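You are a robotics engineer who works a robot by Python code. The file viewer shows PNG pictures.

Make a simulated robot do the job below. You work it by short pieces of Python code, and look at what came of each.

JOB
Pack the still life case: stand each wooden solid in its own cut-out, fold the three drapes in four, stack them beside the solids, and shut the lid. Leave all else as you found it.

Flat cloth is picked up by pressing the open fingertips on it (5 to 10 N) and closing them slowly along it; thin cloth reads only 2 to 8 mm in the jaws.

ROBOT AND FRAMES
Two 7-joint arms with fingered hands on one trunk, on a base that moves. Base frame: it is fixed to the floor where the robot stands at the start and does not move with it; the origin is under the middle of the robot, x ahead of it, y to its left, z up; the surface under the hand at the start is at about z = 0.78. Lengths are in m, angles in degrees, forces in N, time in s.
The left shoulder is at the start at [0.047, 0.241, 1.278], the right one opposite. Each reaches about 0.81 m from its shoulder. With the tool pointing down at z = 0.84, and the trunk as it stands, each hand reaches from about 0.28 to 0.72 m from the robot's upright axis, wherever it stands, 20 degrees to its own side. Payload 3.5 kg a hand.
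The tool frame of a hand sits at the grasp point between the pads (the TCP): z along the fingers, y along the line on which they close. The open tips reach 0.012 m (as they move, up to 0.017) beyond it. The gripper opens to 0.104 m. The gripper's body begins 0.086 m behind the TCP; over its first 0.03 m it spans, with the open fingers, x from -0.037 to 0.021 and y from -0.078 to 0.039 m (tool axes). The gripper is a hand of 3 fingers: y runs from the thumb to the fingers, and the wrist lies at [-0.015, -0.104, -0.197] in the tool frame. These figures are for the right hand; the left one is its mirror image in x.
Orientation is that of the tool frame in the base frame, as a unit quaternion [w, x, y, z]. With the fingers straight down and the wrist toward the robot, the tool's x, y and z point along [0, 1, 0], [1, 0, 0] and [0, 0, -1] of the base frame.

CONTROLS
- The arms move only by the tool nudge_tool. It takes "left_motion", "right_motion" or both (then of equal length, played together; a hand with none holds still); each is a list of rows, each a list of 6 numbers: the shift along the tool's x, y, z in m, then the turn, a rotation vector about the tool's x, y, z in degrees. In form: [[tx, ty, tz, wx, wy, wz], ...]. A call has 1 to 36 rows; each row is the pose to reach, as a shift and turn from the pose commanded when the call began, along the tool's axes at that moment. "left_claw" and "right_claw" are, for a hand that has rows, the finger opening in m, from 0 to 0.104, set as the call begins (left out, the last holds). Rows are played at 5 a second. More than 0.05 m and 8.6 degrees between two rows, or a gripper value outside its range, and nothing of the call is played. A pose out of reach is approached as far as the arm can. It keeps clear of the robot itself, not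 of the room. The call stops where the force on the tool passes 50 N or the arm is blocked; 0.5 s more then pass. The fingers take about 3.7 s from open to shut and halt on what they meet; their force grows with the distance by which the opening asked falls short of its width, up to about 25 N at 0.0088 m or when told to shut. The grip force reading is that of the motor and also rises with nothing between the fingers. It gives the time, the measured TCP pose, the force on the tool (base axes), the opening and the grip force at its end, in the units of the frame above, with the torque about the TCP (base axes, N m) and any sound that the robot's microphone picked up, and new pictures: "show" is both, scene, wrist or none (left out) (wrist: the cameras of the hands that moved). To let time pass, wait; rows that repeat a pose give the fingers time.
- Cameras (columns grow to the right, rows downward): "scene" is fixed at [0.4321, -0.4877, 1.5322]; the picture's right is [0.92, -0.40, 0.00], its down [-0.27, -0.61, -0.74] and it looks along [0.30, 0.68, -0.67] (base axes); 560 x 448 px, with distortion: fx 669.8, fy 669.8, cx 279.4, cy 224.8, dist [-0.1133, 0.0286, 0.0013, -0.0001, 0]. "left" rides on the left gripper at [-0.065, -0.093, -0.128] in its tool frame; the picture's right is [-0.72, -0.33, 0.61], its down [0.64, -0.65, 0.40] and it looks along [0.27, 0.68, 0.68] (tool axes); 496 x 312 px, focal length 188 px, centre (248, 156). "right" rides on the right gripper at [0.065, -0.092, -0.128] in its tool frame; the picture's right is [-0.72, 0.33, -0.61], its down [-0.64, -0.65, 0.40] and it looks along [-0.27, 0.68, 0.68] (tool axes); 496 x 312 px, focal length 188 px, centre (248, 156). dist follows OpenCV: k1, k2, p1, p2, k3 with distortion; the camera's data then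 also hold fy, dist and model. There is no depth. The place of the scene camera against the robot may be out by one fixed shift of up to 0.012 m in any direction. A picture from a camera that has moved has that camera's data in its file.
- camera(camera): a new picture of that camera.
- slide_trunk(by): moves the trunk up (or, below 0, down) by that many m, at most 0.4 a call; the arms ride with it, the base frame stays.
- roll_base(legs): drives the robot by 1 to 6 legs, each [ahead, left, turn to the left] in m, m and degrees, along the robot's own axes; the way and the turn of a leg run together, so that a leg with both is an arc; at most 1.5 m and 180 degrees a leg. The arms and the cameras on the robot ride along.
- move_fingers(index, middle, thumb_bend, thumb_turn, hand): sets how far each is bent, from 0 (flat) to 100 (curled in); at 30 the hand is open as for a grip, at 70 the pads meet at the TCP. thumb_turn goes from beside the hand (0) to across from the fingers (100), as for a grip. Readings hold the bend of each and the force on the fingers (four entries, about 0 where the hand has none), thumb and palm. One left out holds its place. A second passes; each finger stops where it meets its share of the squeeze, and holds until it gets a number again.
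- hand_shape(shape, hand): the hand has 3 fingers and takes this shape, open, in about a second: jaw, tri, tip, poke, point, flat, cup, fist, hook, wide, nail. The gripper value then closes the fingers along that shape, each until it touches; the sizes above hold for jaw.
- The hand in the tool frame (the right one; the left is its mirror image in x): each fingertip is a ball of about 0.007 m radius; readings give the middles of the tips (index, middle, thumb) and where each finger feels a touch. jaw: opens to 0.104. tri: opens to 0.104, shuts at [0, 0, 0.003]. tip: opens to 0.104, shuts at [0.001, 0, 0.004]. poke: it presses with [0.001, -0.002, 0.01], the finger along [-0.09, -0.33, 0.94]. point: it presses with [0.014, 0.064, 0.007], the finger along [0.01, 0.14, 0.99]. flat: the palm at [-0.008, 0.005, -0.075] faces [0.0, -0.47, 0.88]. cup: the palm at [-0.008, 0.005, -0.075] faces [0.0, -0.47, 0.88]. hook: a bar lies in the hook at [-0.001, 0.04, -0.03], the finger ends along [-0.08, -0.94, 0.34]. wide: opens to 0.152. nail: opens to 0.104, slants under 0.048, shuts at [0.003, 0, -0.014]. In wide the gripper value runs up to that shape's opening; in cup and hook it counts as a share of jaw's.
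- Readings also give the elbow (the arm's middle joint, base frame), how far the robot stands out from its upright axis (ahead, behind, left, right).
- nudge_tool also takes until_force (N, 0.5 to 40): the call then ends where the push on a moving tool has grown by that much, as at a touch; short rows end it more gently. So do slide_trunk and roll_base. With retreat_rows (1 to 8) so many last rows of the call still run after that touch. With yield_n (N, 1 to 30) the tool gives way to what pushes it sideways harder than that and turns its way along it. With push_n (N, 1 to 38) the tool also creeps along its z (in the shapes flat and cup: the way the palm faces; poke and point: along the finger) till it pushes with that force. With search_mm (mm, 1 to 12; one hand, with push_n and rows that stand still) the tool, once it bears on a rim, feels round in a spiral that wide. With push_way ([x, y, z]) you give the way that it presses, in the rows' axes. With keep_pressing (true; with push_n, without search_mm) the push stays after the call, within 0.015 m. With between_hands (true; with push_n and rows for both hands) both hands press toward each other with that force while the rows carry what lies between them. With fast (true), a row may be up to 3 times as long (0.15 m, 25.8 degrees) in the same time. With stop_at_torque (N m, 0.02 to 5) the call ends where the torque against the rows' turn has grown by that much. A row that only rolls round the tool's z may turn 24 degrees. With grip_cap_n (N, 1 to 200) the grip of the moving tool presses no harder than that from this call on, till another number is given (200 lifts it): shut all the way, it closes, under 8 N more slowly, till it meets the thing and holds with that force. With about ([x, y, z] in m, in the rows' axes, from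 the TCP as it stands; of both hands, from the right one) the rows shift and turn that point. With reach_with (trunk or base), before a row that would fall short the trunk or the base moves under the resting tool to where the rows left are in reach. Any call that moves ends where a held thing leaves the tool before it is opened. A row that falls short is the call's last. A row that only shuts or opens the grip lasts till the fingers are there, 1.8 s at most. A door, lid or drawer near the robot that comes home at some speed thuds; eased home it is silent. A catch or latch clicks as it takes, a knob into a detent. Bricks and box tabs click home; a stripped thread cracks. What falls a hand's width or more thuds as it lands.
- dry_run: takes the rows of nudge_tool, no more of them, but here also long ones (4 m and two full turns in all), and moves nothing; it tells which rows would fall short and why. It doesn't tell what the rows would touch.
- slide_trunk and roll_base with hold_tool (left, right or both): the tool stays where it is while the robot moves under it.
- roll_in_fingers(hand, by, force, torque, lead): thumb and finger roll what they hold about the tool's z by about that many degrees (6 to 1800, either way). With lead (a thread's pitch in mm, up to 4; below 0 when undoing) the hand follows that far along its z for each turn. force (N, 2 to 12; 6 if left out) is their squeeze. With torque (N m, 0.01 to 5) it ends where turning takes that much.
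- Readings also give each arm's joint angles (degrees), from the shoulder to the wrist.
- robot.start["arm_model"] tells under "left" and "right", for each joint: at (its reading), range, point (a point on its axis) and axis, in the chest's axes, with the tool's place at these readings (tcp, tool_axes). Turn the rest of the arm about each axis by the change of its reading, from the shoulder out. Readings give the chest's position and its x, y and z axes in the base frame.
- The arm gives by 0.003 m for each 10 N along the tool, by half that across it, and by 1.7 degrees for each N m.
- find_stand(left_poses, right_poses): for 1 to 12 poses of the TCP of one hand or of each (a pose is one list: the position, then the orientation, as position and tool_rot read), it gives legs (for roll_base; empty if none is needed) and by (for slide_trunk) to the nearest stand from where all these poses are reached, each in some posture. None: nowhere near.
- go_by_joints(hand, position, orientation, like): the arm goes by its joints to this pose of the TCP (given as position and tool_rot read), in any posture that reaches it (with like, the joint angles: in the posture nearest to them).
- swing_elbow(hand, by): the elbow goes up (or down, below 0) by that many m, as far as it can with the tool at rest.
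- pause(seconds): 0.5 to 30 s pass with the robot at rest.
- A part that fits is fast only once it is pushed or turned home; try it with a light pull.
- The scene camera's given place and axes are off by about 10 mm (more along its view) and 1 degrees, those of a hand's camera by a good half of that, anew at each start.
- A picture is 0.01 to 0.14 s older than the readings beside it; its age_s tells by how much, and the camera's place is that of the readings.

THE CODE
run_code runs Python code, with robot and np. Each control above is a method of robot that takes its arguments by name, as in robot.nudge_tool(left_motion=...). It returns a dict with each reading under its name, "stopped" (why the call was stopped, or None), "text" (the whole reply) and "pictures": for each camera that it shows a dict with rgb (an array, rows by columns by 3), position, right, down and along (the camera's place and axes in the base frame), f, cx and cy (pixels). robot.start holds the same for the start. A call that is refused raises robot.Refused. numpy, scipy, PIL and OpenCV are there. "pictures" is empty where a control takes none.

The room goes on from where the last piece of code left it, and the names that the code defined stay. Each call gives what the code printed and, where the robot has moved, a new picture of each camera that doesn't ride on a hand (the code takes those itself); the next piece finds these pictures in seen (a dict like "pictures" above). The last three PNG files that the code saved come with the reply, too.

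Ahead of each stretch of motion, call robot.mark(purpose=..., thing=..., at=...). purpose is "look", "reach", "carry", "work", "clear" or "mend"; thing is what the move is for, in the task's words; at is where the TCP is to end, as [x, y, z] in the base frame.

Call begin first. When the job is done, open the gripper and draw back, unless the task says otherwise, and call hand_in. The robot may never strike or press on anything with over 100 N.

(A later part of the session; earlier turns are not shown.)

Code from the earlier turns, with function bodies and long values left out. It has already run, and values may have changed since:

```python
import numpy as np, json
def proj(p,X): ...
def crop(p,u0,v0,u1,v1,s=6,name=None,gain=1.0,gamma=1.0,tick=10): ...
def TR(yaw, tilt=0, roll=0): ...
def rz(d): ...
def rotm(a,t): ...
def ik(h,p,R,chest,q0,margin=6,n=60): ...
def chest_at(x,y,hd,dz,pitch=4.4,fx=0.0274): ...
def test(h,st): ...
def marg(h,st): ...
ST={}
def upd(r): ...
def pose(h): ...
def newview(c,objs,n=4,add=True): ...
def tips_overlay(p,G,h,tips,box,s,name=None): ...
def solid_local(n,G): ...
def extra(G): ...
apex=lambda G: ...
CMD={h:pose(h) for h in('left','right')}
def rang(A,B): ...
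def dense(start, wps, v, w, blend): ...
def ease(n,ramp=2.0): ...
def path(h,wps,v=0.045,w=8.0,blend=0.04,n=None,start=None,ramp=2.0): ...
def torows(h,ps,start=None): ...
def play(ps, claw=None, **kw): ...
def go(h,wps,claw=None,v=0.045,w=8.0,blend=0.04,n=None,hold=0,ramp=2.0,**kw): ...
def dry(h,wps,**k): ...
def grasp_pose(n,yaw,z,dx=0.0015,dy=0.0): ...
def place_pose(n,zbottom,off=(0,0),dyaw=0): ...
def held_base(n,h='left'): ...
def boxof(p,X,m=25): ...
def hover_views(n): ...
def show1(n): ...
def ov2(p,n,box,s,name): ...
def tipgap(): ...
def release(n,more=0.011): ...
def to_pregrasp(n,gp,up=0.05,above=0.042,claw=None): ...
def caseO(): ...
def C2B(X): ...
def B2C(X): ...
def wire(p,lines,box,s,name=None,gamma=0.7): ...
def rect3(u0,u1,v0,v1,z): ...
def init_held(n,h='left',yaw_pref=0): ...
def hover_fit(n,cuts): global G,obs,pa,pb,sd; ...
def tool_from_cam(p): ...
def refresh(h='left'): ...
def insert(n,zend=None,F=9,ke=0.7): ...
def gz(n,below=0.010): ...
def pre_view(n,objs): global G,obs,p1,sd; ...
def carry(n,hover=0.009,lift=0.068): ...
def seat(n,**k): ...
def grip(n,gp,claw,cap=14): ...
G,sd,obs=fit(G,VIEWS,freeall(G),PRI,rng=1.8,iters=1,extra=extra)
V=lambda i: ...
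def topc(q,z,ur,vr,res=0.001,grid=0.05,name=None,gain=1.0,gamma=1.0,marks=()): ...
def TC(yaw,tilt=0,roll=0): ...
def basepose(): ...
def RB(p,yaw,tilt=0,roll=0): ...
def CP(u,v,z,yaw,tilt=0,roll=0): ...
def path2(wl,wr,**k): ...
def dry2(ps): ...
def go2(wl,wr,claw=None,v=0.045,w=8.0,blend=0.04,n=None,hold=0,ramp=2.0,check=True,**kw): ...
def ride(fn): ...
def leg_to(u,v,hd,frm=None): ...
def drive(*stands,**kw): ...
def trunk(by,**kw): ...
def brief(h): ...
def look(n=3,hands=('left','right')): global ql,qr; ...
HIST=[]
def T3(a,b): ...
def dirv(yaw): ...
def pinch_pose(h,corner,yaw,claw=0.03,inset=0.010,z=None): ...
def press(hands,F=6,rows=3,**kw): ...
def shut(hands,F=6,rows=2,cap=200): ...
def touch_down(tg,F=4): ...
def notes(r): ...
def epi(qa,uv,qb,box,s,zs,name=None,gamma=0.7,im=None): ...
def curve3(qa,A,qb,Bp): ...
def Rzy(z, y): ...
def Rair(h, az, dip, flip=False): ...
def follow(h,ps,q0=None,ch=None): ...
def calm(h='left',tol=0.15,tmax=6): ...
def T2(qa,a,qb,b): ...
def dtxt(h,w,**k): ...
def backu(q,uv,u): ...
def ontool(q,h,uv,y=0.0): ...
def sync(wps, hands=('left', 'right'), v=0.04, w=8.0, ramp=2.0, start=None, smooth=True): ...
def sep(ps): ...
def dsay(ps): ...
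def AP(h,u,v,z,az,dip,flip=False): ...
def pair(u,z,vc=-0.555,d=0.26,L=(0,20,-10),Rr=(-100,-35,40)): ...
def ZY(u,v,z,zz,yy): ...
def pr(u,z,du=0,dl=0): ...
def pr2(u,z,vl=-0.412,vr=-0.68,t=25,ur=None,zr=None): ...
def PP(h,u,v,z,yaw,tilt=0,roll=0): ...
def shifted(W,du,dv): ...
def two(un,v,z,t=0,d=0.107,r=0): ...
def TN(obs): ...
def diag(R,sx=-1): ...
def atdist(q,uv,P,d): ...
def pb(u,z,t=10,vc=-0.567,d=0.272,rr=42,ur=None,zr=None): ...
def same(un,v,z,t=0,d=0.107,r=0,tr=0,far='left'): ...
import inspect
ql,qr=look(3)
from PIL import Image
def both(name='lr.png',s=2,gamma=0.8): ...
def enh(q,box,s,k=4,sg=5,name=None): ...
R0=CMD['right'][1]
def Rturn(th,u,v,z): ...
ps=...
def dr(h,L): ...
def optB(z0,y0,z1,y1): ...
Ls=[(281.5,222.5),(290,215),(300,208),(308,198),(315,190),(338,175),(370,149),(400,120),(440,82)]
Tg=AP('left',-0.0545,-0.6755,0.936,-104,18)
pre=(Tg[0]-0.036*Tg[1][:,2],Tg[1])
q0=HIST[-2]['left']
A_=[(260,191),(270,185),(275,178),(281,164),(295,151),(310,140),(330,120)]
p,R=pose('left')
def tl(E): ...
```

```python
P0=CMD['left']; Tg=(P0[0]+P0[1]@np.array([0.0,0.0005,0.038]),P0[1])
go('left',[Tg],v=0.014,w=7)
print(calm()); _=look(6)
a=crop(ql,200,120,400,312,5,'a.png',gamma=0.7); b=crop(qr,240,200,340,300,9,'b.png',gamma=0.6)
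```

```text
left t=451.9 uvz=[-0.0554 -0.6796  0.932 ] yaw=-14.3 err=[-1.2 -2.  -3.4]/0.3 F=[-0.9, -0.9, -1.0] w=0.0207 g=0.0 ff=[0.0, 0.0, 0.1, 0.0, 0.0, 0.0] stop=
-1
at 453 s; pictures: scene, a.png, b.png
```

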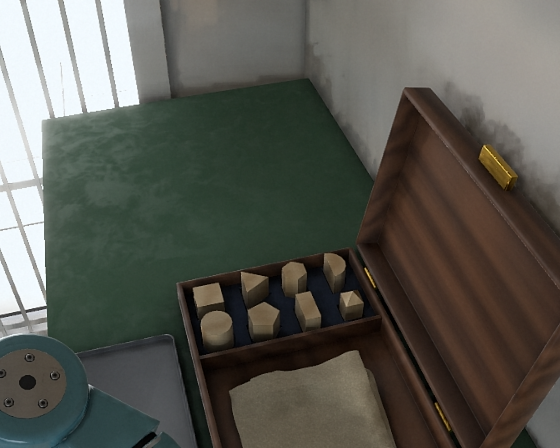

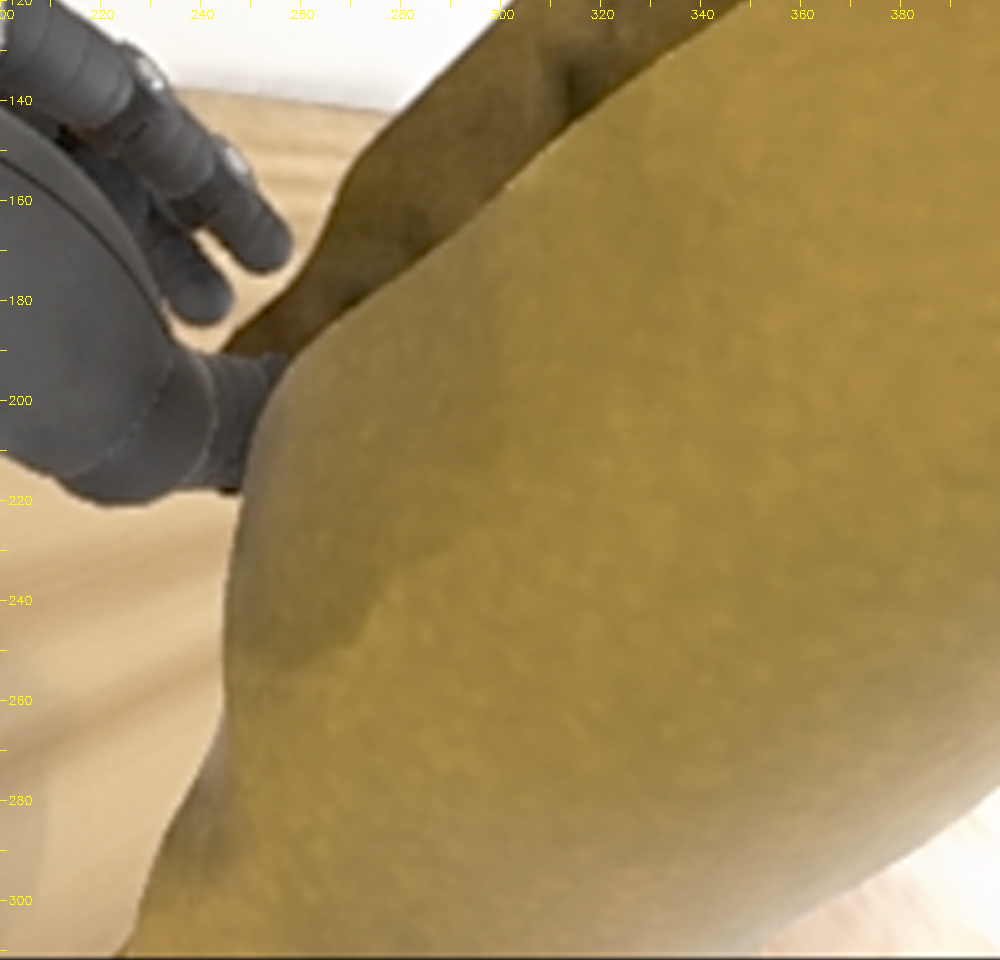

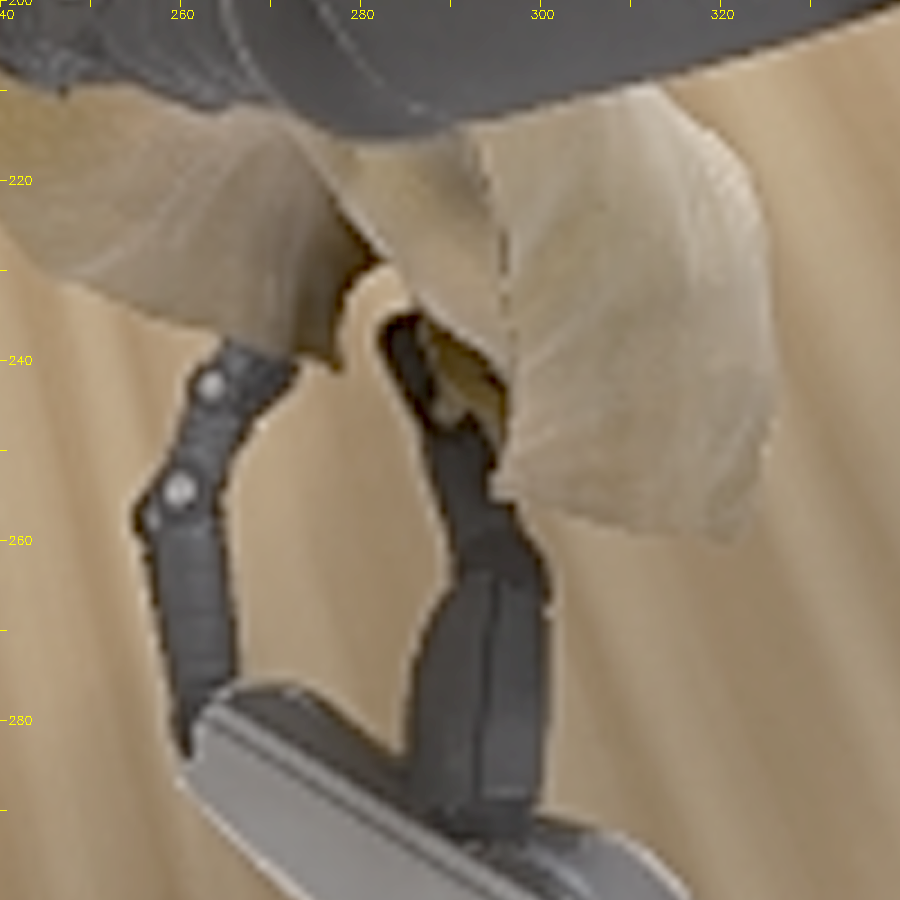

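```python
print(calm(tmax=20)); _=look(6)
a=crop(ql,200,120,340,250,7,'a.png',gamma=0.7); b=crop(qr,250,210,320,280,13,'b.png',gamma=0.6)
p,R=pose('left')
for uv in [(245,189),(252,182),(260,174),(265,164),(272,150)]: print(uv,ontool(ql,'left',uv,0.0).round(4))
print(proj(qr,p).round(1))
```

```text
0
(245, 189) [ 0.0078  0.     -0.0008]
(252, 182) [-0.0023  0.     -0.0021]
(260, 174) [-0.0133  0.     -0.0035]
(265, 164) [-0.0238  0.     -0.0096]
(272, 150) [-0.0372  0.     -0.0173]
[276.5 239.5]
at 453 s; pictures: a.png, b.png
```

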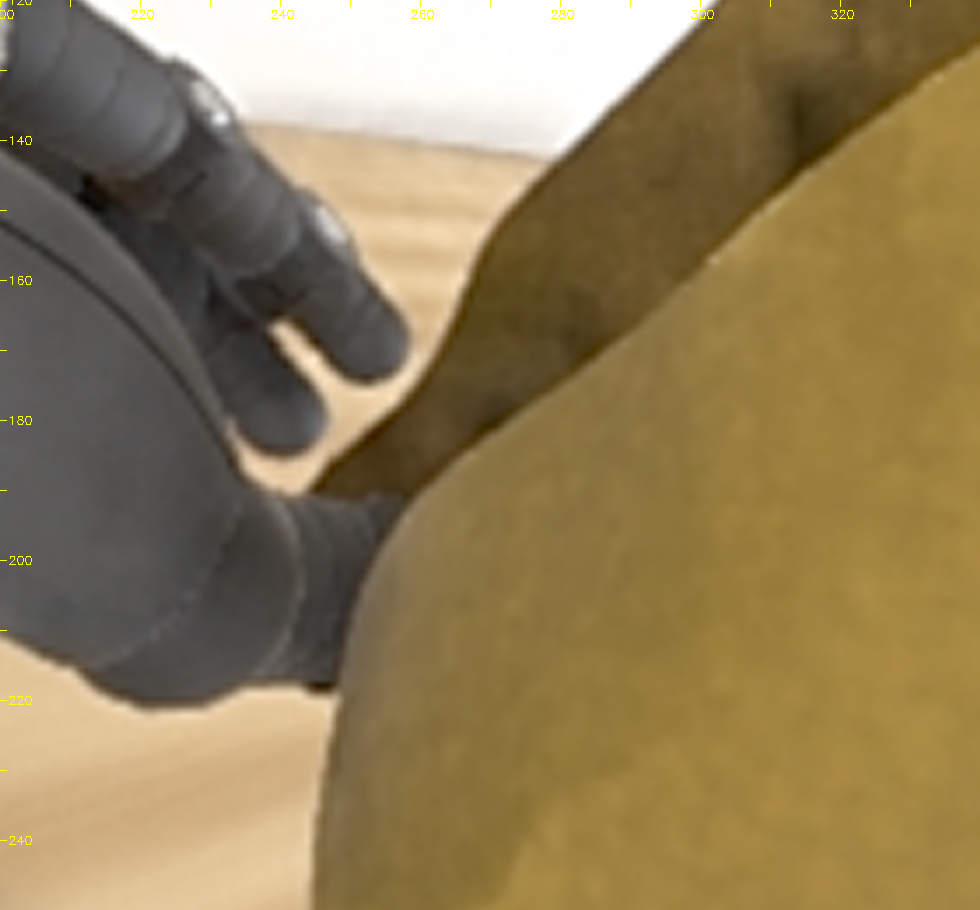

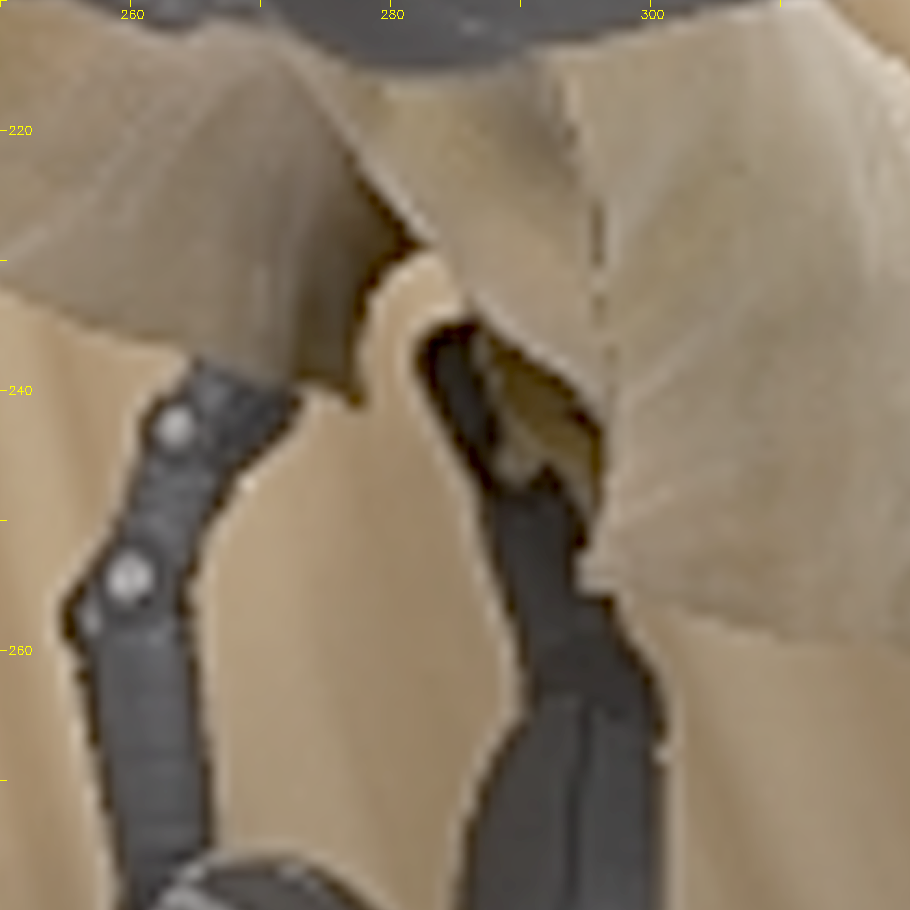

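```python
P0=CMD['left']; Tg=(P0[0]+P0[1]@np.array([0.0,0.0075,0.004]),P0[1])
play({'left':[(P0[0]+P0[1]@np.array([0.0,0.005,0.001]),P0[1]),Tg]})
print(calm(tmax=20)); _=look(6)
a=crop(ql,200,120,340,250,7,'a.png',gamma=0.7); b=crop(qr,250,210,320,280,13,'b.png',gamma=0.6)
p,R=pose('left');print(proj(qr,p).round(1))
```

```text
left t=453.2 uvz=[-0.049  -0.6848  0.9313] yaw=-14.3 err=[-1.1 -1.6 -2.8]/0.3 F=[-1.0, -0.2, -1.2] w=0.0207 g=0.1 ff=[0.1, 0.0, 0.0, 0.1, 0.0, 0.0] stop=
3
[273.2 238.1]
at 454 s; pictures: scene, a.png, b.png
```

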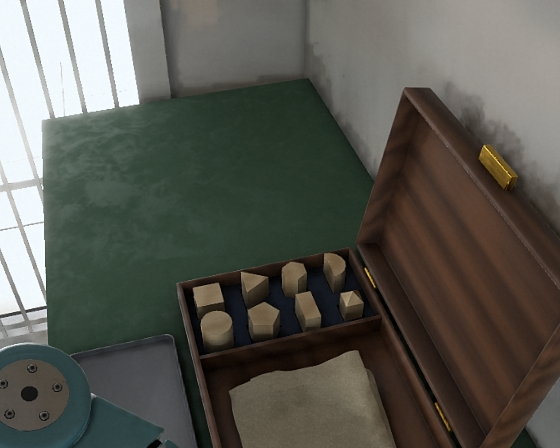

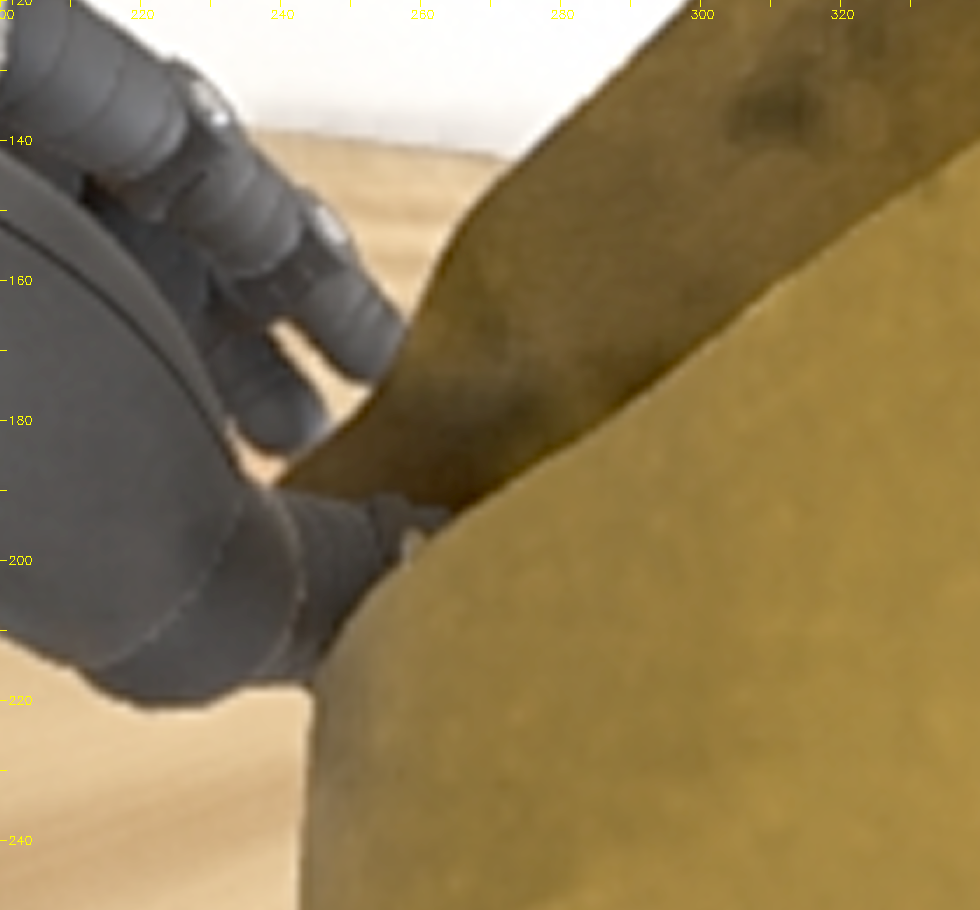

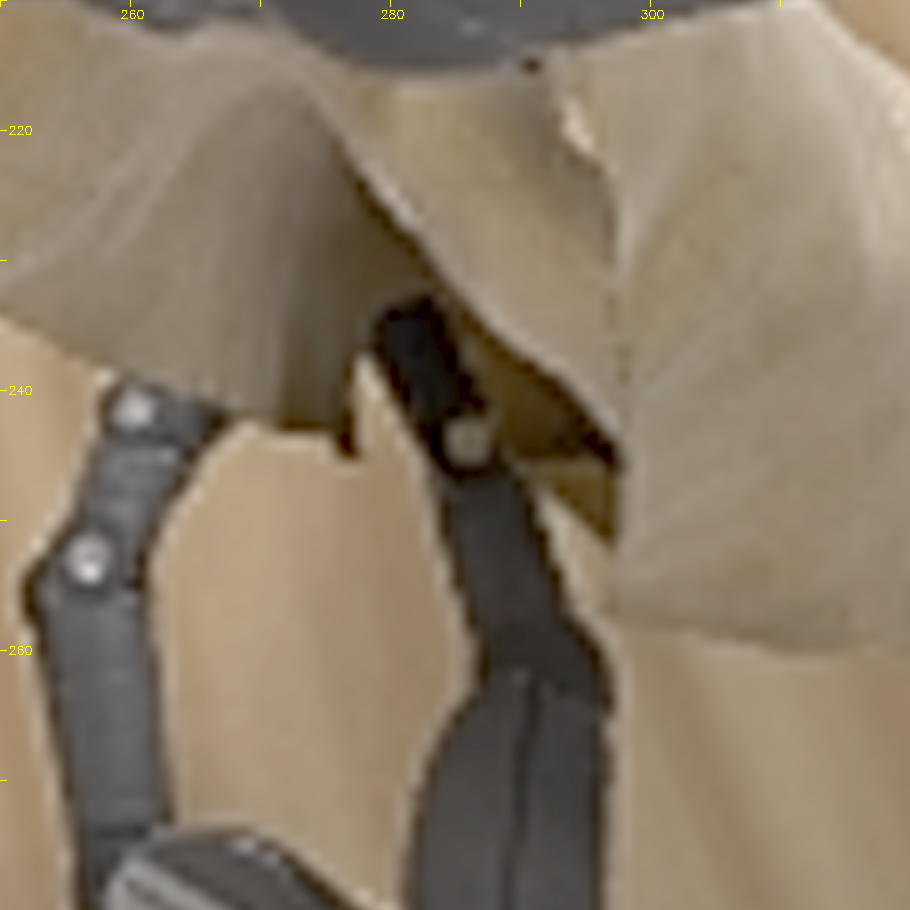

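```python
robot.mark(purpose='reach',thing='yellow drape',at=[float(x) for x in CMD['left'][0]])
play({'left':[CMD['left']]*4},{'left':0.0},grip_cap_n=9)
_=look(6)
a=crop(ql,200,120,340,250,7,'a.png',gamma=0.7); b=crop(qr,250,210,320,280,13,'b.png',gamma=0.6)
```

```text
left t=456.4 uvz=[-0.0491 -0.6845  0.9312] yaw=-14.3 err=[-1.2 -1.3 -2.9]/0.3 F=[-0.9, -0.3, -1.2] w=0.0000 g=8.7 ff=[0.0, 0.1, 0.0, 0.0, 0.0, 0.1] stop=
at 457 s; pictures: scene, a.png, b.png
```

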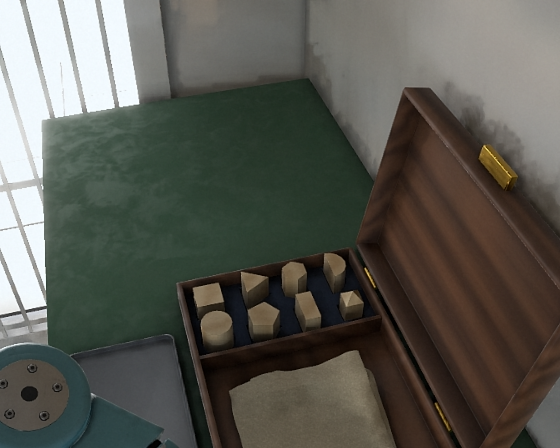

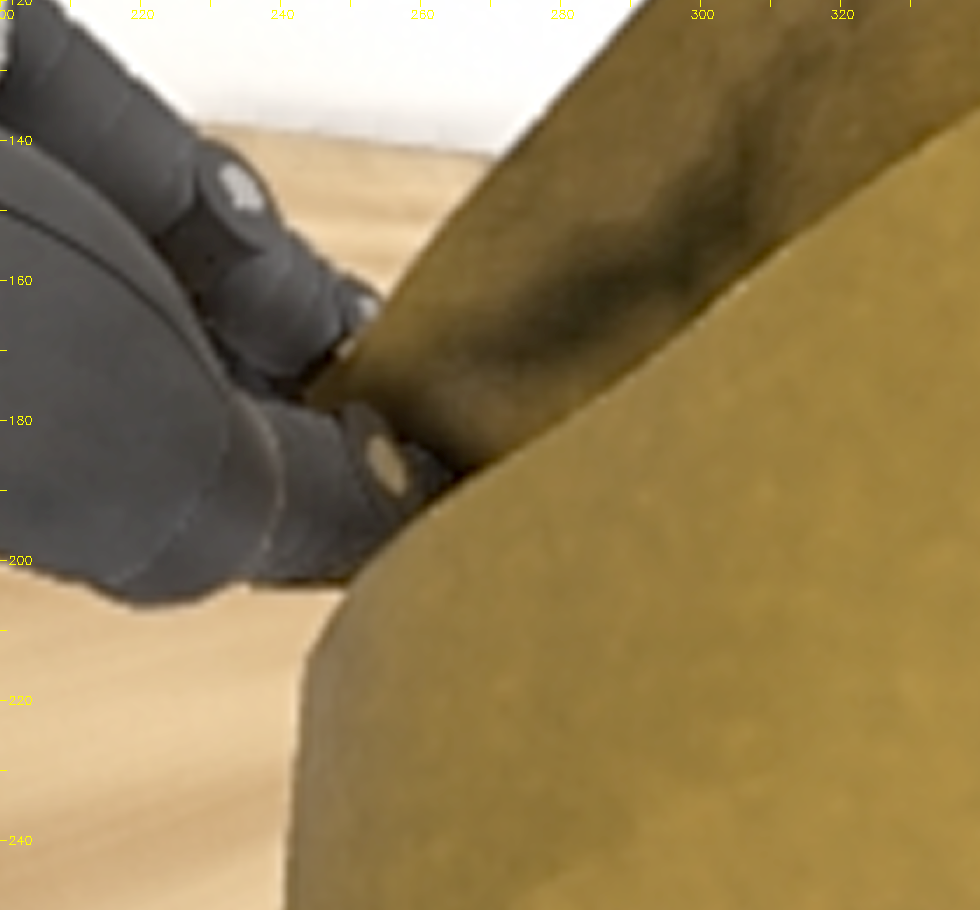

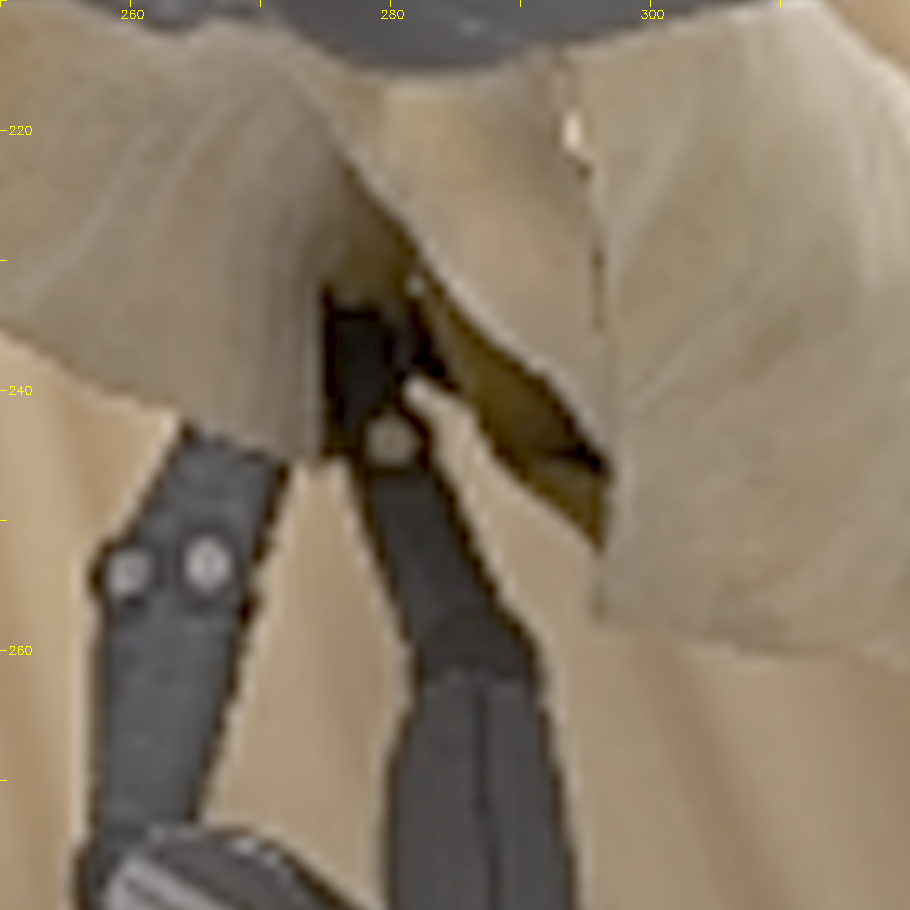

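```python
def fol(h,wps,q0=None,start=None,verbose=False):
    q=np.array(q0 if q0 is not None else ST[h+'_joint angles']); st=start or CMD[h]; out=[]
    for w in wps:
        ps=sync([(w,)],hands=(h,),start={h:st},ramp=0.5)[h]
        q,e=follow(h,ps,q); out.append((q.astype(int).tolist(),e)); st=w
    return out
def mis(P,need):
    Rt=rz(-G['cyaw'])@P[1]; need=np.array(need)/np.linalg.norm(need); return round(np.degrees(np.arccos(-Rt[:,0]@need)))
for us in(-0.19,-0.16):
  for zz_ in [(0,0.9,-0.4),(-0.3,0.85,-0.4),(0,0.77,-0.64)]:
    sp=ZY(us,-0.72,1.125,zz_,(1,0,0))
    print(us,zz_,mis(sp,(0,1,-1)),fol('right',[Rturn(60,-0.12,-0.70,1.2),sp])[-1])
for uu,vv in [(-0.17,-0.70)]:
  for zz_,yy_ in [((0.2,0.72,-0.66),(0.3,0.55,0.75)),((0,0.72,-0.66),(0.2,0.66,0.72)),((-0.2,0.72,-0.66),(0,0.68,0.74)),((-0.2,0.72,-0.66),(0.5,0.68,0.55))]:
    ld=ZY(uu,vv,0.806,zz_,yy_)
    o=fol('right',[Rturn(60,-0.12,-0.70,1.2),ZY(-0.16,-0.72,1.125,(0,0.9,-0.4),(1,0,0)),ZY(0.02,-0.72,0.915,(0.1,0.8,-0.55),(1,0,0.1)),ld,PP('right',-0.07,-0.545,0.86,60),PP('right',-0.07,-0.545,0.8,90)])
    print(zz_,yy_,mis(ld,(1,1,0)));[print('   ',x) for x in o]
```

```text
-0.19 (0, 0.9, -0.4) 69 ([112, 81, -96, 130, -81, 23, -109], 0)
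-0.19 (-0.3, 0.85, -0.4) 70 ([100, 73, -81, 113, -46, 42, -143], 0)
-0.19 (0, 0.77, -0.64) 85 ([116, 76, -90, 130, -89, 41, -103], 0)
-0.16 (0, 0.9, -0.4) 69 ([111, 77, -95, 123, -76, 22, -115], 0)
-0.16 (-0.3, 0.85, -0.4) 70 ([98, 68, -79, 106, -46, 45, -145], 0)
-0.16 (0, 0.77, -0.64) 85 ([115, 72, -91, 123, -87, 40, -107], 0)
(0.2, 0.72, -0.66) (0.3, 0.55, 0.75) 66
    ([141, 45, -101, 122, -104, 80, -13], 0)
    ([111, 77, -95, 123, -76, 22, -115], 0)
    ([68, 43, -68, 72, -67, 22, -166], 0)
    ([73, 52, -113, 84, -145, -46, -147], 118)
    ([12, -20, 3, 95, -161, 37, -118], 176)
    ([21, -16, -1, 86, -161, 51, -126], 149)
(0, 0.72, -0.66) (0.2, 0.66, 0.72) 53
    ([141, 45, -101, 122, -104, 80, -13], 0)
    ([111, 77, -95, 123, -76, 22, -115], 0)
    ([68, 43, -68, 72, -67, 22, -166], 0)
    ([81, 43, -123, 70, -152, -61, -134], 159)
    ([12, -20, 3, 95, -161, 37, -118], 176)
    ([21, -16, -1, 86, -161, 51, -126], 149)
(-0.2, 0.72, -0.66) (0, 0.68, 0.74) 37
    ([141, 45, -101, 122, -104, 80, -13], 0)
    ([111, 77, -95, 123, -76, 22, -115], 0)
    ([68, 43, -68, 72, -67, 22, -166], 0)
    ([79, 29, -127, 45, -158, -84, -127], 328)
    ([92, 7, -113, 93, 31, -82, -159], 0)
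    ([95, 13, -129, 91, 14, -45, -161], 0)
(-0.2, 0.72, -0.66) (0.5, 0.68, 0.55) 64
    ([141, 45, -101, 122, -104, 80, -13], 0)
    ([111, 77, -95, 123, -76, 22, -115], 0)
    ([68, 43, -68, 72, -67, 22, -166], 0)
    ([82, 43, -124, 70, -154, -56, -110], 260)
    ([12, -20, 3, 95, -161, 37, -118], 176)
    ([21, -16, -1, 86, -161, 51, -126], 149)
at 457 s; pictures: none, as the robot has not moved
```

```python
def RA(u,z,vr=-0.707,zz=(0.15,0.85,-0.5),yy=(1,0,0.1)): return ZY(u,vr,z,zz,yy)
W=[(AP('left',-0.056,-0.625,0.955,-99,23),Rturn(12,-0.10,-0.688,1.228)),
   (AP('left',-0.095,-0.52,1.04,-85,45),Rturn(48,-0.12,-0.697,1.218)),
   (ZY(-0.15,-0.455,1.11,(0.15,-0.42,-0.9),(1,0,0.15)),Rturn(80,-0.16,-0.704,1.185)),
   (CP(-0.19,-0.427,1.135,0,10,-10),RA(-0.19,1.135))]
ps=sync(W,v=0.035,w=7,ramp=3); print(len(ps['left']),dsay(ps),sep(ps))
def Lp(u,z,t=10,vl=-0.427): return CP(u,vl,z,0,t,-10)
du=0.02
for nm,zf,yf,zl,yl in [('a',(0.3,0.75,-0.6),(0.9,-0.2,0.2),(0.2,0.72,-0.66),(0.75,0.3,0.55)),('b',(0.3,0.75,-0.6),(0.9,-0.2,0.2),(0.3,0.68,-0.66),(0.8,0.15,0.5)),('c',(0.35,0.7,-0.6),(0.9,-0.2,0.2),(0.35,0.67,-0.66),(0.88,0,0.47))]:
    Rw_=[w[1] for w in W]+[RA(-0.168+du,1.06),RA(-0.08+du,0.985,zz=zf,yy=yf),RA(-0.005+du,0.915,zz=zf,yy=yf),RA(-0.06+du,0.905,zz=zf,yy=yf),RA(-0.125+du,0.885,zz=zl,yy=yl),RA(-0.165+du,0.85,zz=zl,yy=yl),RA(-0.19+du,0.806,zz=zl,yy=yl)]
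    print(nm,mis(Rw_[-1],(1,1,0)),dr('right',Rw_)[:230])
Lw_=[w[0] for w in W]+[Lp(-0.168+du,1.06),Lp(-0.08+du,0.985,15),Lp(-0.005+du,0.915,20),Lp(-0.125+du,0.885,24),Lp(-0.19+du,0.806,28)]
print(dr('left',Lw_)[:200])
```

```text
Traceback (most recent call last):
  File "code205", line 6, in <module>
    ps=sync(W,v=0.035,w=7,ramp=3); print(len(ps['left']),dsay(ps),sep(ps))
                                                         ~~~~^^^^
  File "code96", line 23, in dsay
    t=robot.dry_run(**{h+'_motion':torows(h,p) for h,p in ps.items()})['text'].split('\n')
      ~~~~~~~~~~~~~^^^^^^^^^^^^^^^^^^^^^^^^^^^^^^^^^^^^^^^^^^^^^^^^^^^
Refused: the rows must be a list of 1 to 36 entries
at 457 s; pictures: none, as the robot has not moved
```

```python
print(len(ps['left']))
prev=(CMD['left'],CMD['right'])
for w in W:
    print([(round(np.linalg.norm(a[0]-b[0]),3),round(rang(a[1],b[1]))) for a,b in zip(prev,w)]); prev=w
print((rz(-G['cyaw'])@R0).round(2))
```

```text
37
[(np.float64(0.062), 7), (np.float64(0.003), 12)]
[(np.float64(0.141), 26), (np.float64(0.024), 36)]
[(np.float64(0.11), 22), (np.float64(0.052), 32)]
[(np.float64(0.055), 149), (np.float64(0.058), 46)]
[[ 0.34 -0.46  0.82]
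 [-0.55 -0.8  -0.22]
 [ 0.76 -0.37 -0.53]]
at 457 s; pictures: none, as the robot has not moved
```

```python
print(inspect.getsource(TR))
import types
mine={'R0','R1','R2','W','P','P0','Tg','pre','wl','a','b','p','R','q0','A_','Ls','LA','mid','way','vr','E1','E2','im','box','g','o','full','cam','pts','c','x','k','h','sx','n','f','du','am','prev','w','ps','uv','d','nm','zf','yf','zl','yl','us','sp','ld','uu','vv','th','az','tl','enh','dr','mis','fol','both','RA','Lp','Rturn','optB','qs'}
def gl(co):
    import dis
    s={i.argval for i in dis.get_instructions(co) if i.opname=='LOAD_GLOBAL'}
    for k_ in co.co_consts:
        if isinstance(k_,types.CodeType): s|=gl(k_)
    return s
for k_,v_ in list(globals().items()):
    if isinstance(v_,types.FunctionType) and v_.__code__.co_filename.startswith('code'):
        u_=gl(v_.__code__)&mine
        if u_: print(k_,u_)
```

```text
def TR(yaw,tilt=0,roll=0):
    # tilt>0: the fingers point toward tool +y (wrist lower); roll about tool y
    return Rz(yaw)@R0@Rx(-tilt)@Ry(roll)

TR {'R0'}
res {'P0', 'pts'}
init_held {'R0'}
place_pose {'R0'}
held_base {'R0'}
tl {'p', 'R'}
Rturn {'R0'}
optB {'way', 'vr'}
at 457 s; pictures: none, as the robot has not moved
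```

```python
RG0=R0.copy()
R0=np.array([[0.,1,0],[1,0,0],[0,0,-1]])
def Rturn(th,u,v,z): return (C2B([u,v,z]),rz(th)@RG0)
print(rang(TC(-120,-22,55),RG0))
W=[(AP('left',-0.056,-0.625,0.955,-99,23),Rturn(12,-0.10,-0.688,1.228)),
   (AP('left',-0.095,-0.52,1.04,-85,45),Rturn(48,-0.12,-0.697,1.218)),
   (ZY(-0.15,-0.455,1.11,(0.15,-0.42,-0.9),(1,0,0.15)),Rturn(80,-0.16,-0.704,1.185)),
   (CP(-0.19,-0.427,1.135,0,10,-10),RA(-0.19,1.135))]
ps=sync(W,v=0.035,w=7,ramp=3); print(len(ps['left']),dsay(ps),sep(ps))
def Lp(u,z,t=10,vl=-0.427): return CP(u,vl,z,0,t,-10)
du=0.02
for nm,zf,yf,zl,yl in [('a',(0.3,0.75,-0.6),(0.9,-0.2,0.2),(0.2,0.72,-0.66),(0.75,0.3,0.55)),('b',(0.3,0.75,-0.6),(0.9,-0.2,0.2),(0.3,0.68,-0.66),(0.8,0.15,0.5)),('c',(0.35,0.7,-0.6),(0.9,-0.2,0.2),(0.35,0.67,-0.66),(0.88,0,0.47))]:
    Rw_=[w[1] for w in W]+[RA(-0.168+du,1.06),RA(-0.08+du,0.985,zz=zf,yy=yf),RA(-0.005+du,0.915,zz=zf,yy=yf),RA(-0.06+du,0.905,zz=zf,yy=yf),RA(-0.125+du,0.885,zz=zl,yy=yl),RA(-0.165+du,0.85,zz=zl,yy=yl),RA(-0.19+du,0.806,zz=zl,yy=yl)]
    print(nm,mis(Rw_[-1],(1,1,0)),dr('right',Rw_)[:230])
Lw_=[w[0] for w in W]+[Lp(-0.168+du,1.06),Lp(-0.08+du,0.985,15),Lp(-0.005+du,0.915,20),Lp(-0.125+du,0.885,24),Lp(-0.19+du,0.806,28)]
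print(dr('left',Lw_)[:200])
```

```text
8.611542283097504e-15
22 OK [0.297 0.292 0.286 0.279 0.271 0.264 0.258 0.254 0.252 0.251 0.252 0.254 0.258 0.262 0.266 0.27  0.274 0.277 0.279 0.28  0.28  0.28 ]
a 90 every row is in reach / right fingertips at the last pose, as now bent (base frame): [[0.392, -0.572, 0.804], [0.406, -0.582, 0.796], [0.393, -0.578, 0.794]]
b 100 every row is in reach / right fingertips at the last pose, as now bent (base frame): [[0.393, -0.571, 0.804], [0.404, -0.583, 0.795], [0.392, -0.577, 0.795]]
c 108 every row is in reach / right fingertips at the last pose, as now bent (base frame): [[0.394, -0.571, 0.804], [0.403, -0.584, 0.794], [0.392, -0.576, 0.795]]
every row is in reach / left fingertips at the last pose, as now bent (base frame): [[0.439, -0.307, 0.802], [0.443, -0.291, 0.799], [0.431, -0.299, 0.796]]
at 457 s; pictures: scene
```

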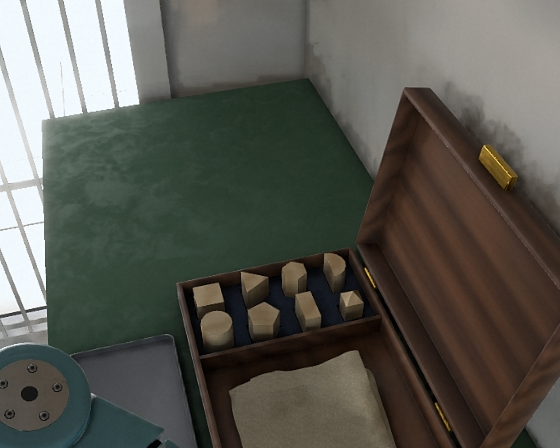

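```python
W[-1]=(CP(-0.19,-0.430,1.14,0,10,-10),RA(-0.19,1.14,vr=-0.704))
ps=sync(W,v=0.035,w=7,ramp=3); print(len(ps['left']),dsay(ps),sep(ps))
robot.mark(purpose='work',thing='yellow drape',at=[float(x) for x in W[-1][0][0]])
play(ps)
print(calm()); _=look(4); both()
```

```text
22 OK [0.297 0.292 0.286 0.279 0.271 0.264 0.258 0.254 0.252 0.251 0.252 0.254 0.258 0.262 0.265 0.268 0.271 0.273 0.274 0.274 0.274 0.274]
left t=461.3 uvz=[-0.19   -0.4318  1.1371] yaw=-0.3 err=[-0.2 -1.8 -2.9]/0.3 F=[0.4, -0.6, -0.5] w=0.0000 g=8.9 ff=[0.0, 0.0, 0.1, 0.0, 0.1, 0.0] stop=
right t=461.3 uvz=[-0.1905 -0.7058  1.1367] yaw=-4.7 err=[-0.8 -1.8 -3.3]/0.3 F=[-2.2, 3.6, 2.3] w=0.0000 g=9.2 ff=[0.0, 0.0, 0.1, 0.1, 0.1, 0.0] stop=
5
at 463 s; pictures: scene, lr.png
```

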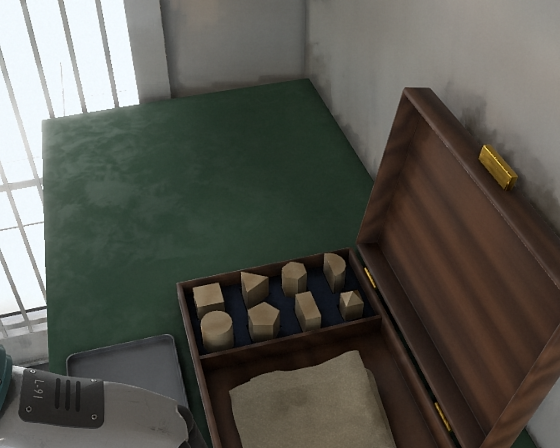

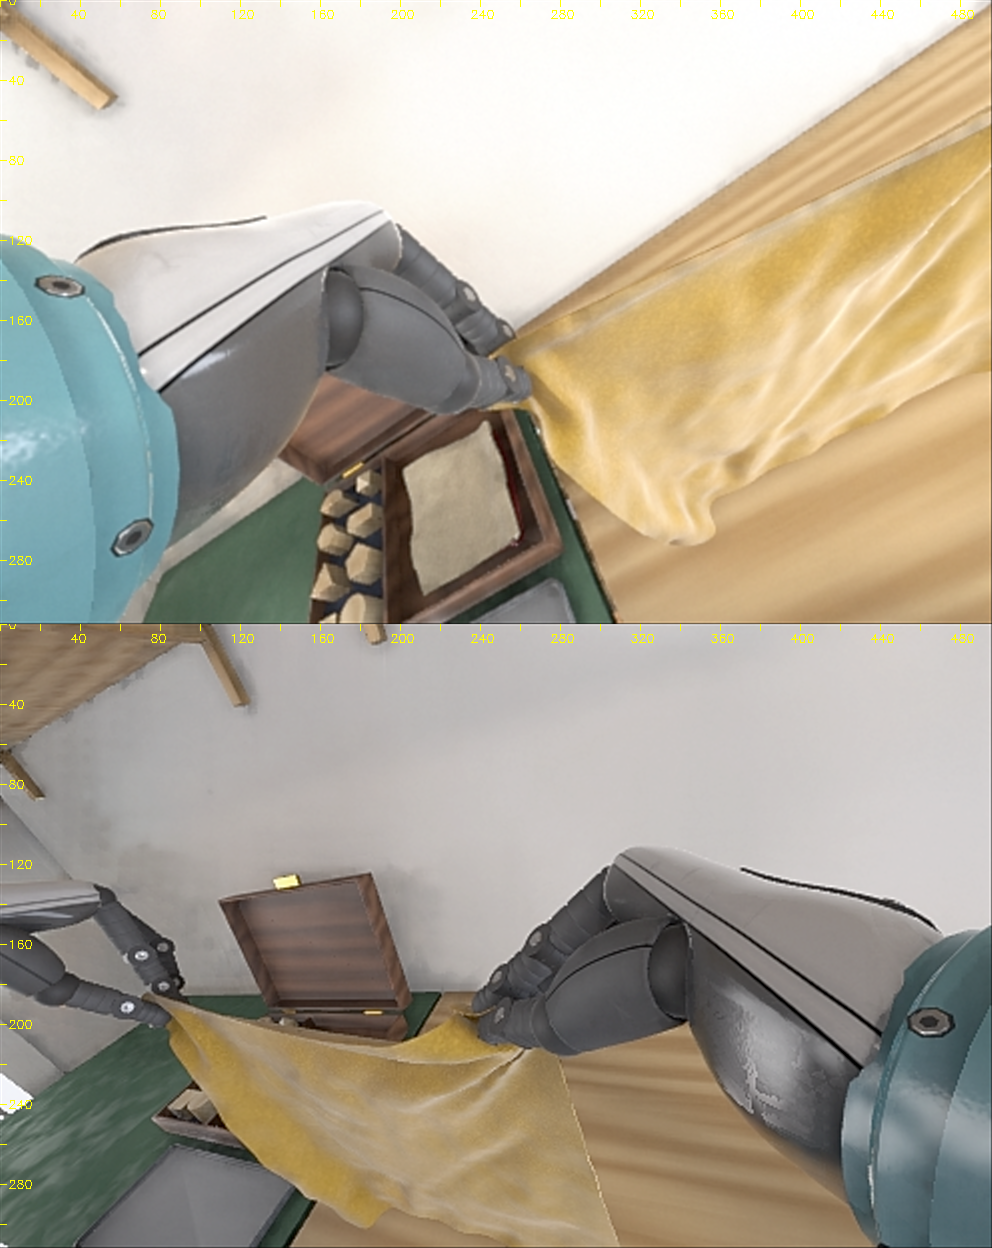

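```python
a=crop(ql,260,160,496,300,4,'a.png',gamma=1.2); b=crop(qr,70,170,330,312,4,'b.png',gamma=0.9)
print(T3((341,271),(185,301)))
```

```text
(array([-0.1841, -0.4344,  0.7779]), array([ 0.7,  1.1,  0.4, -1. ]))
at 463 s; pictures: a.png, b.png
```

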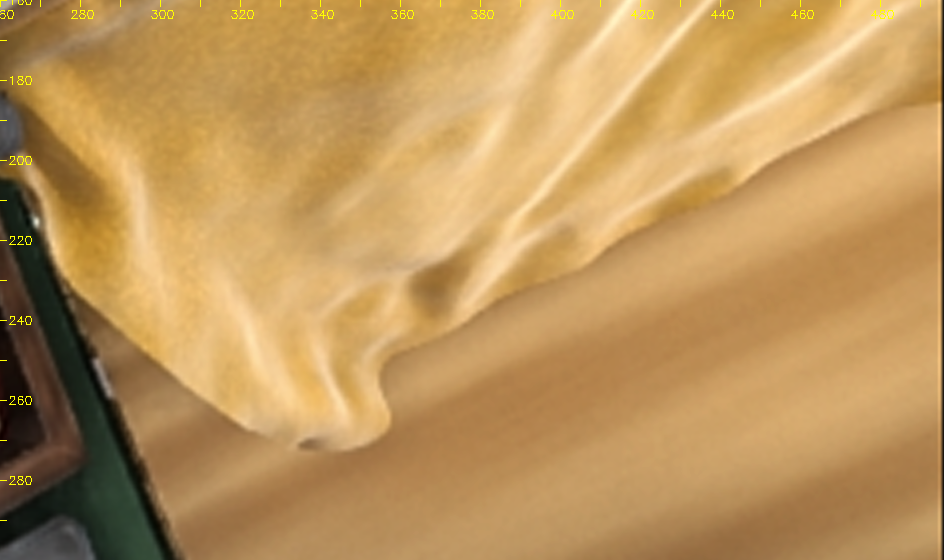

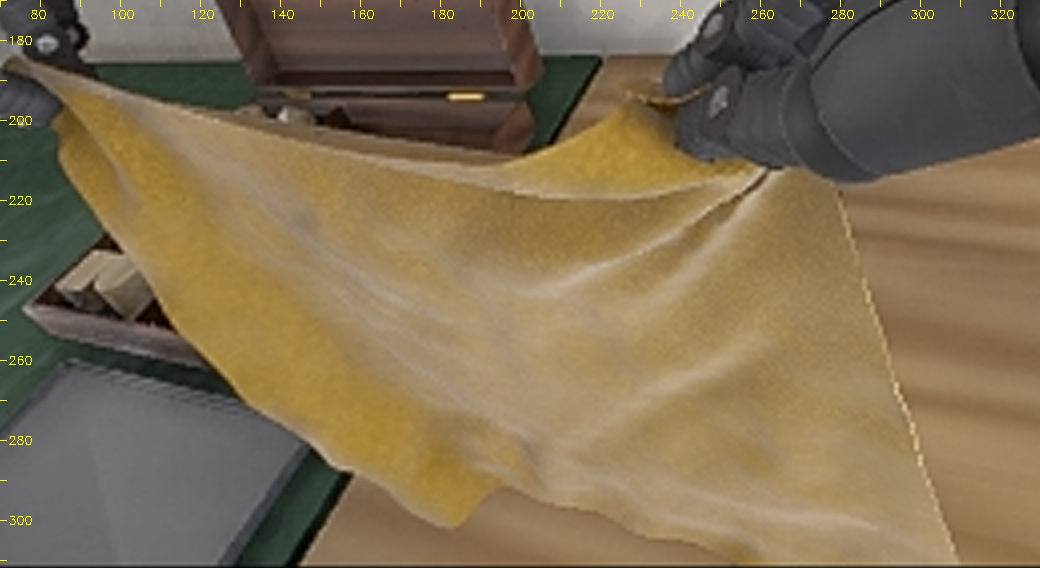

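```python
print(curve3(ql,[(322,266),(335,271),(347,271),(357,264),(355,251),(375,241),(405,227),(440,207)],qr,[(160,288),(172,297),(183,302),(188,299),(194,292),(215,297),(232,303),(258,311)]))
print('top',curve3(ql,[(280,155),(320,137),(360,119),(400,103),(450,82),(490,63)],qr,[(75,183),(100,193),(130,199),(160,205),(195,211),(210,205),(228,194)]))
print('right edge',[backu(qr,uv,-0.19) for uv in [(279,216),(290,255),(298,280),(309,311)]])
print('left edge',curve3(ql,[(272,222),(280,234),(300,250),(320,265)],qr,[(85,210),(105,238),(132,270),(155,286),(180,301)]))
```

```text
[[-0.0896 -0.3756  0.5571  3.3   ]
 [-0.2024 -0.432   0.8679  0.    ]
 [-0.2025 -0.4477  0.8379  0.    ]
 [-0.2117 -0.4692  0.8794  0.    ]
 [-0.155  -0.4826  0.7511  0.    ]
 [-0.1952 -0.5151  0.8753  0.    ]
 [-0.2147 -0.5516  0.9293  0.    ]
 [-0.2279 -0.5838  0.975   0.    ]]
top [[-0.2011 -0.4683  1.1562  0.    ]
 [-0.2074 -0.4998  1.1543  0.    ]
 [-0.2129 -0.5281  1.1523  0.    ]
 [-0.2059 -0.5643  1.1355  0.    ]
 [-0.1941 -0.6202  1.1097  0.    ]
 [-0.2032 -0.6399  1.1164  4.9   ]]
right edge [array([-0.19 , -0.726,  1.103]), array([-0.19 , -0.727,  1.038]), array([-0.19 , -0.729,  0.985]), array([-0.19 , -0.734,  0.899])]
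left edge [[-0.2023 -0.4224  1.0873  0.    ]
 [-0.2037 -0.4187  1.0623  0.    ]
 [-0.2085 -0.422   1.0157  0.    ]
 [-0.2121 -0.4261  0.9531  0.    ]]
at 463 s; pictures: none, as the robot has not moved
```

```python
zf,yf,zl,yl=(0.3,0.75,-0.6),(0.9,-0.2,0.2),(0.2,0.72,-0.66),(0.75,0.3,0.55)
def mixv(a,b,s): return tuple(np.array(a)*(1-s)+np.array(b)*s)
z0_,y0_=(0.15,0.85,-0.5),(1,0,0.1)
du=0.02; VL,VR=-0.424,-0.710
def GP(u,z,t,zz,yy,ur=None,zr=None): return (Lp(u,z,t,VL),RA(u if ur is None else ur,z if zr is None else zr,VR,zz,yy))
W=[GP(-0.208+du,1.088,10,z0_,y0_),GP(-0.168+du,1.062,10,mixv(z0_,zf,0.3),mixv(y0_,yf,0.3)),GP(-0.08+du,0.987,14,mixv(z0_,zf,0.8),mixv(y0_,yf,0.8)),GP(-0.005+du,0.917,20,zf,yf),
   GP(-0.06+du,0.907,22,mixv(zf,zl,0.3),mixv(yf,yl,0.3)),GP(-0.12+du,0.888,24,mixv(zf,zl,0.7),mixv(yf,yl,0.7)),GP(-0.15+du,0.862,26,zl,yl)]
ps=sync(W,v=0.022,w=6,ramp=2); print(len(ps['left']),dsay(ps))
if dsay(ps)=='OK':
    robot.mark(purpose='work',thing='yellow drape',at=[float(x) for x in W[-1][0][0]])
    play(ps)
    print(calm()); _=look(4); both()
    a=topc(ql,0.783,(-0.30,0.10),(-0.80,-0.36),res=0.0008); b=topc(qr,0.783,(-0.30,0.10),(-0.80,-0.36),res=0.0008)
    Image.fromarray(np.hstack([a,b])).save('t.png')
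```

```text
24 OK
left t=468.2 uvz=[-0.1299 -0.4247  0.8589] yaw=-0.3 err=[ 0.  -0.7 -3.1]/0.2 F=[0.6, -1.4, 0.2] w=0.0000 g=9.0 ff=[0.1, 0.0, 0.0, 0.0, 0.0, 0.1] stop=
right t=468.2 uvz=[-0.1306 -0.7115  0.8591] yaw=21.4 err=[-0.8 -1.4 -2.9]/0.3 F=[-1.2, 4.7, 2.4] w=0.0000 g=9.2 ff=[0.0, 0.0, 0.0, 0.0, 0.1, 0.0] stop=
-1
at 473 s; pictures: scene, lr.png, t.png
```

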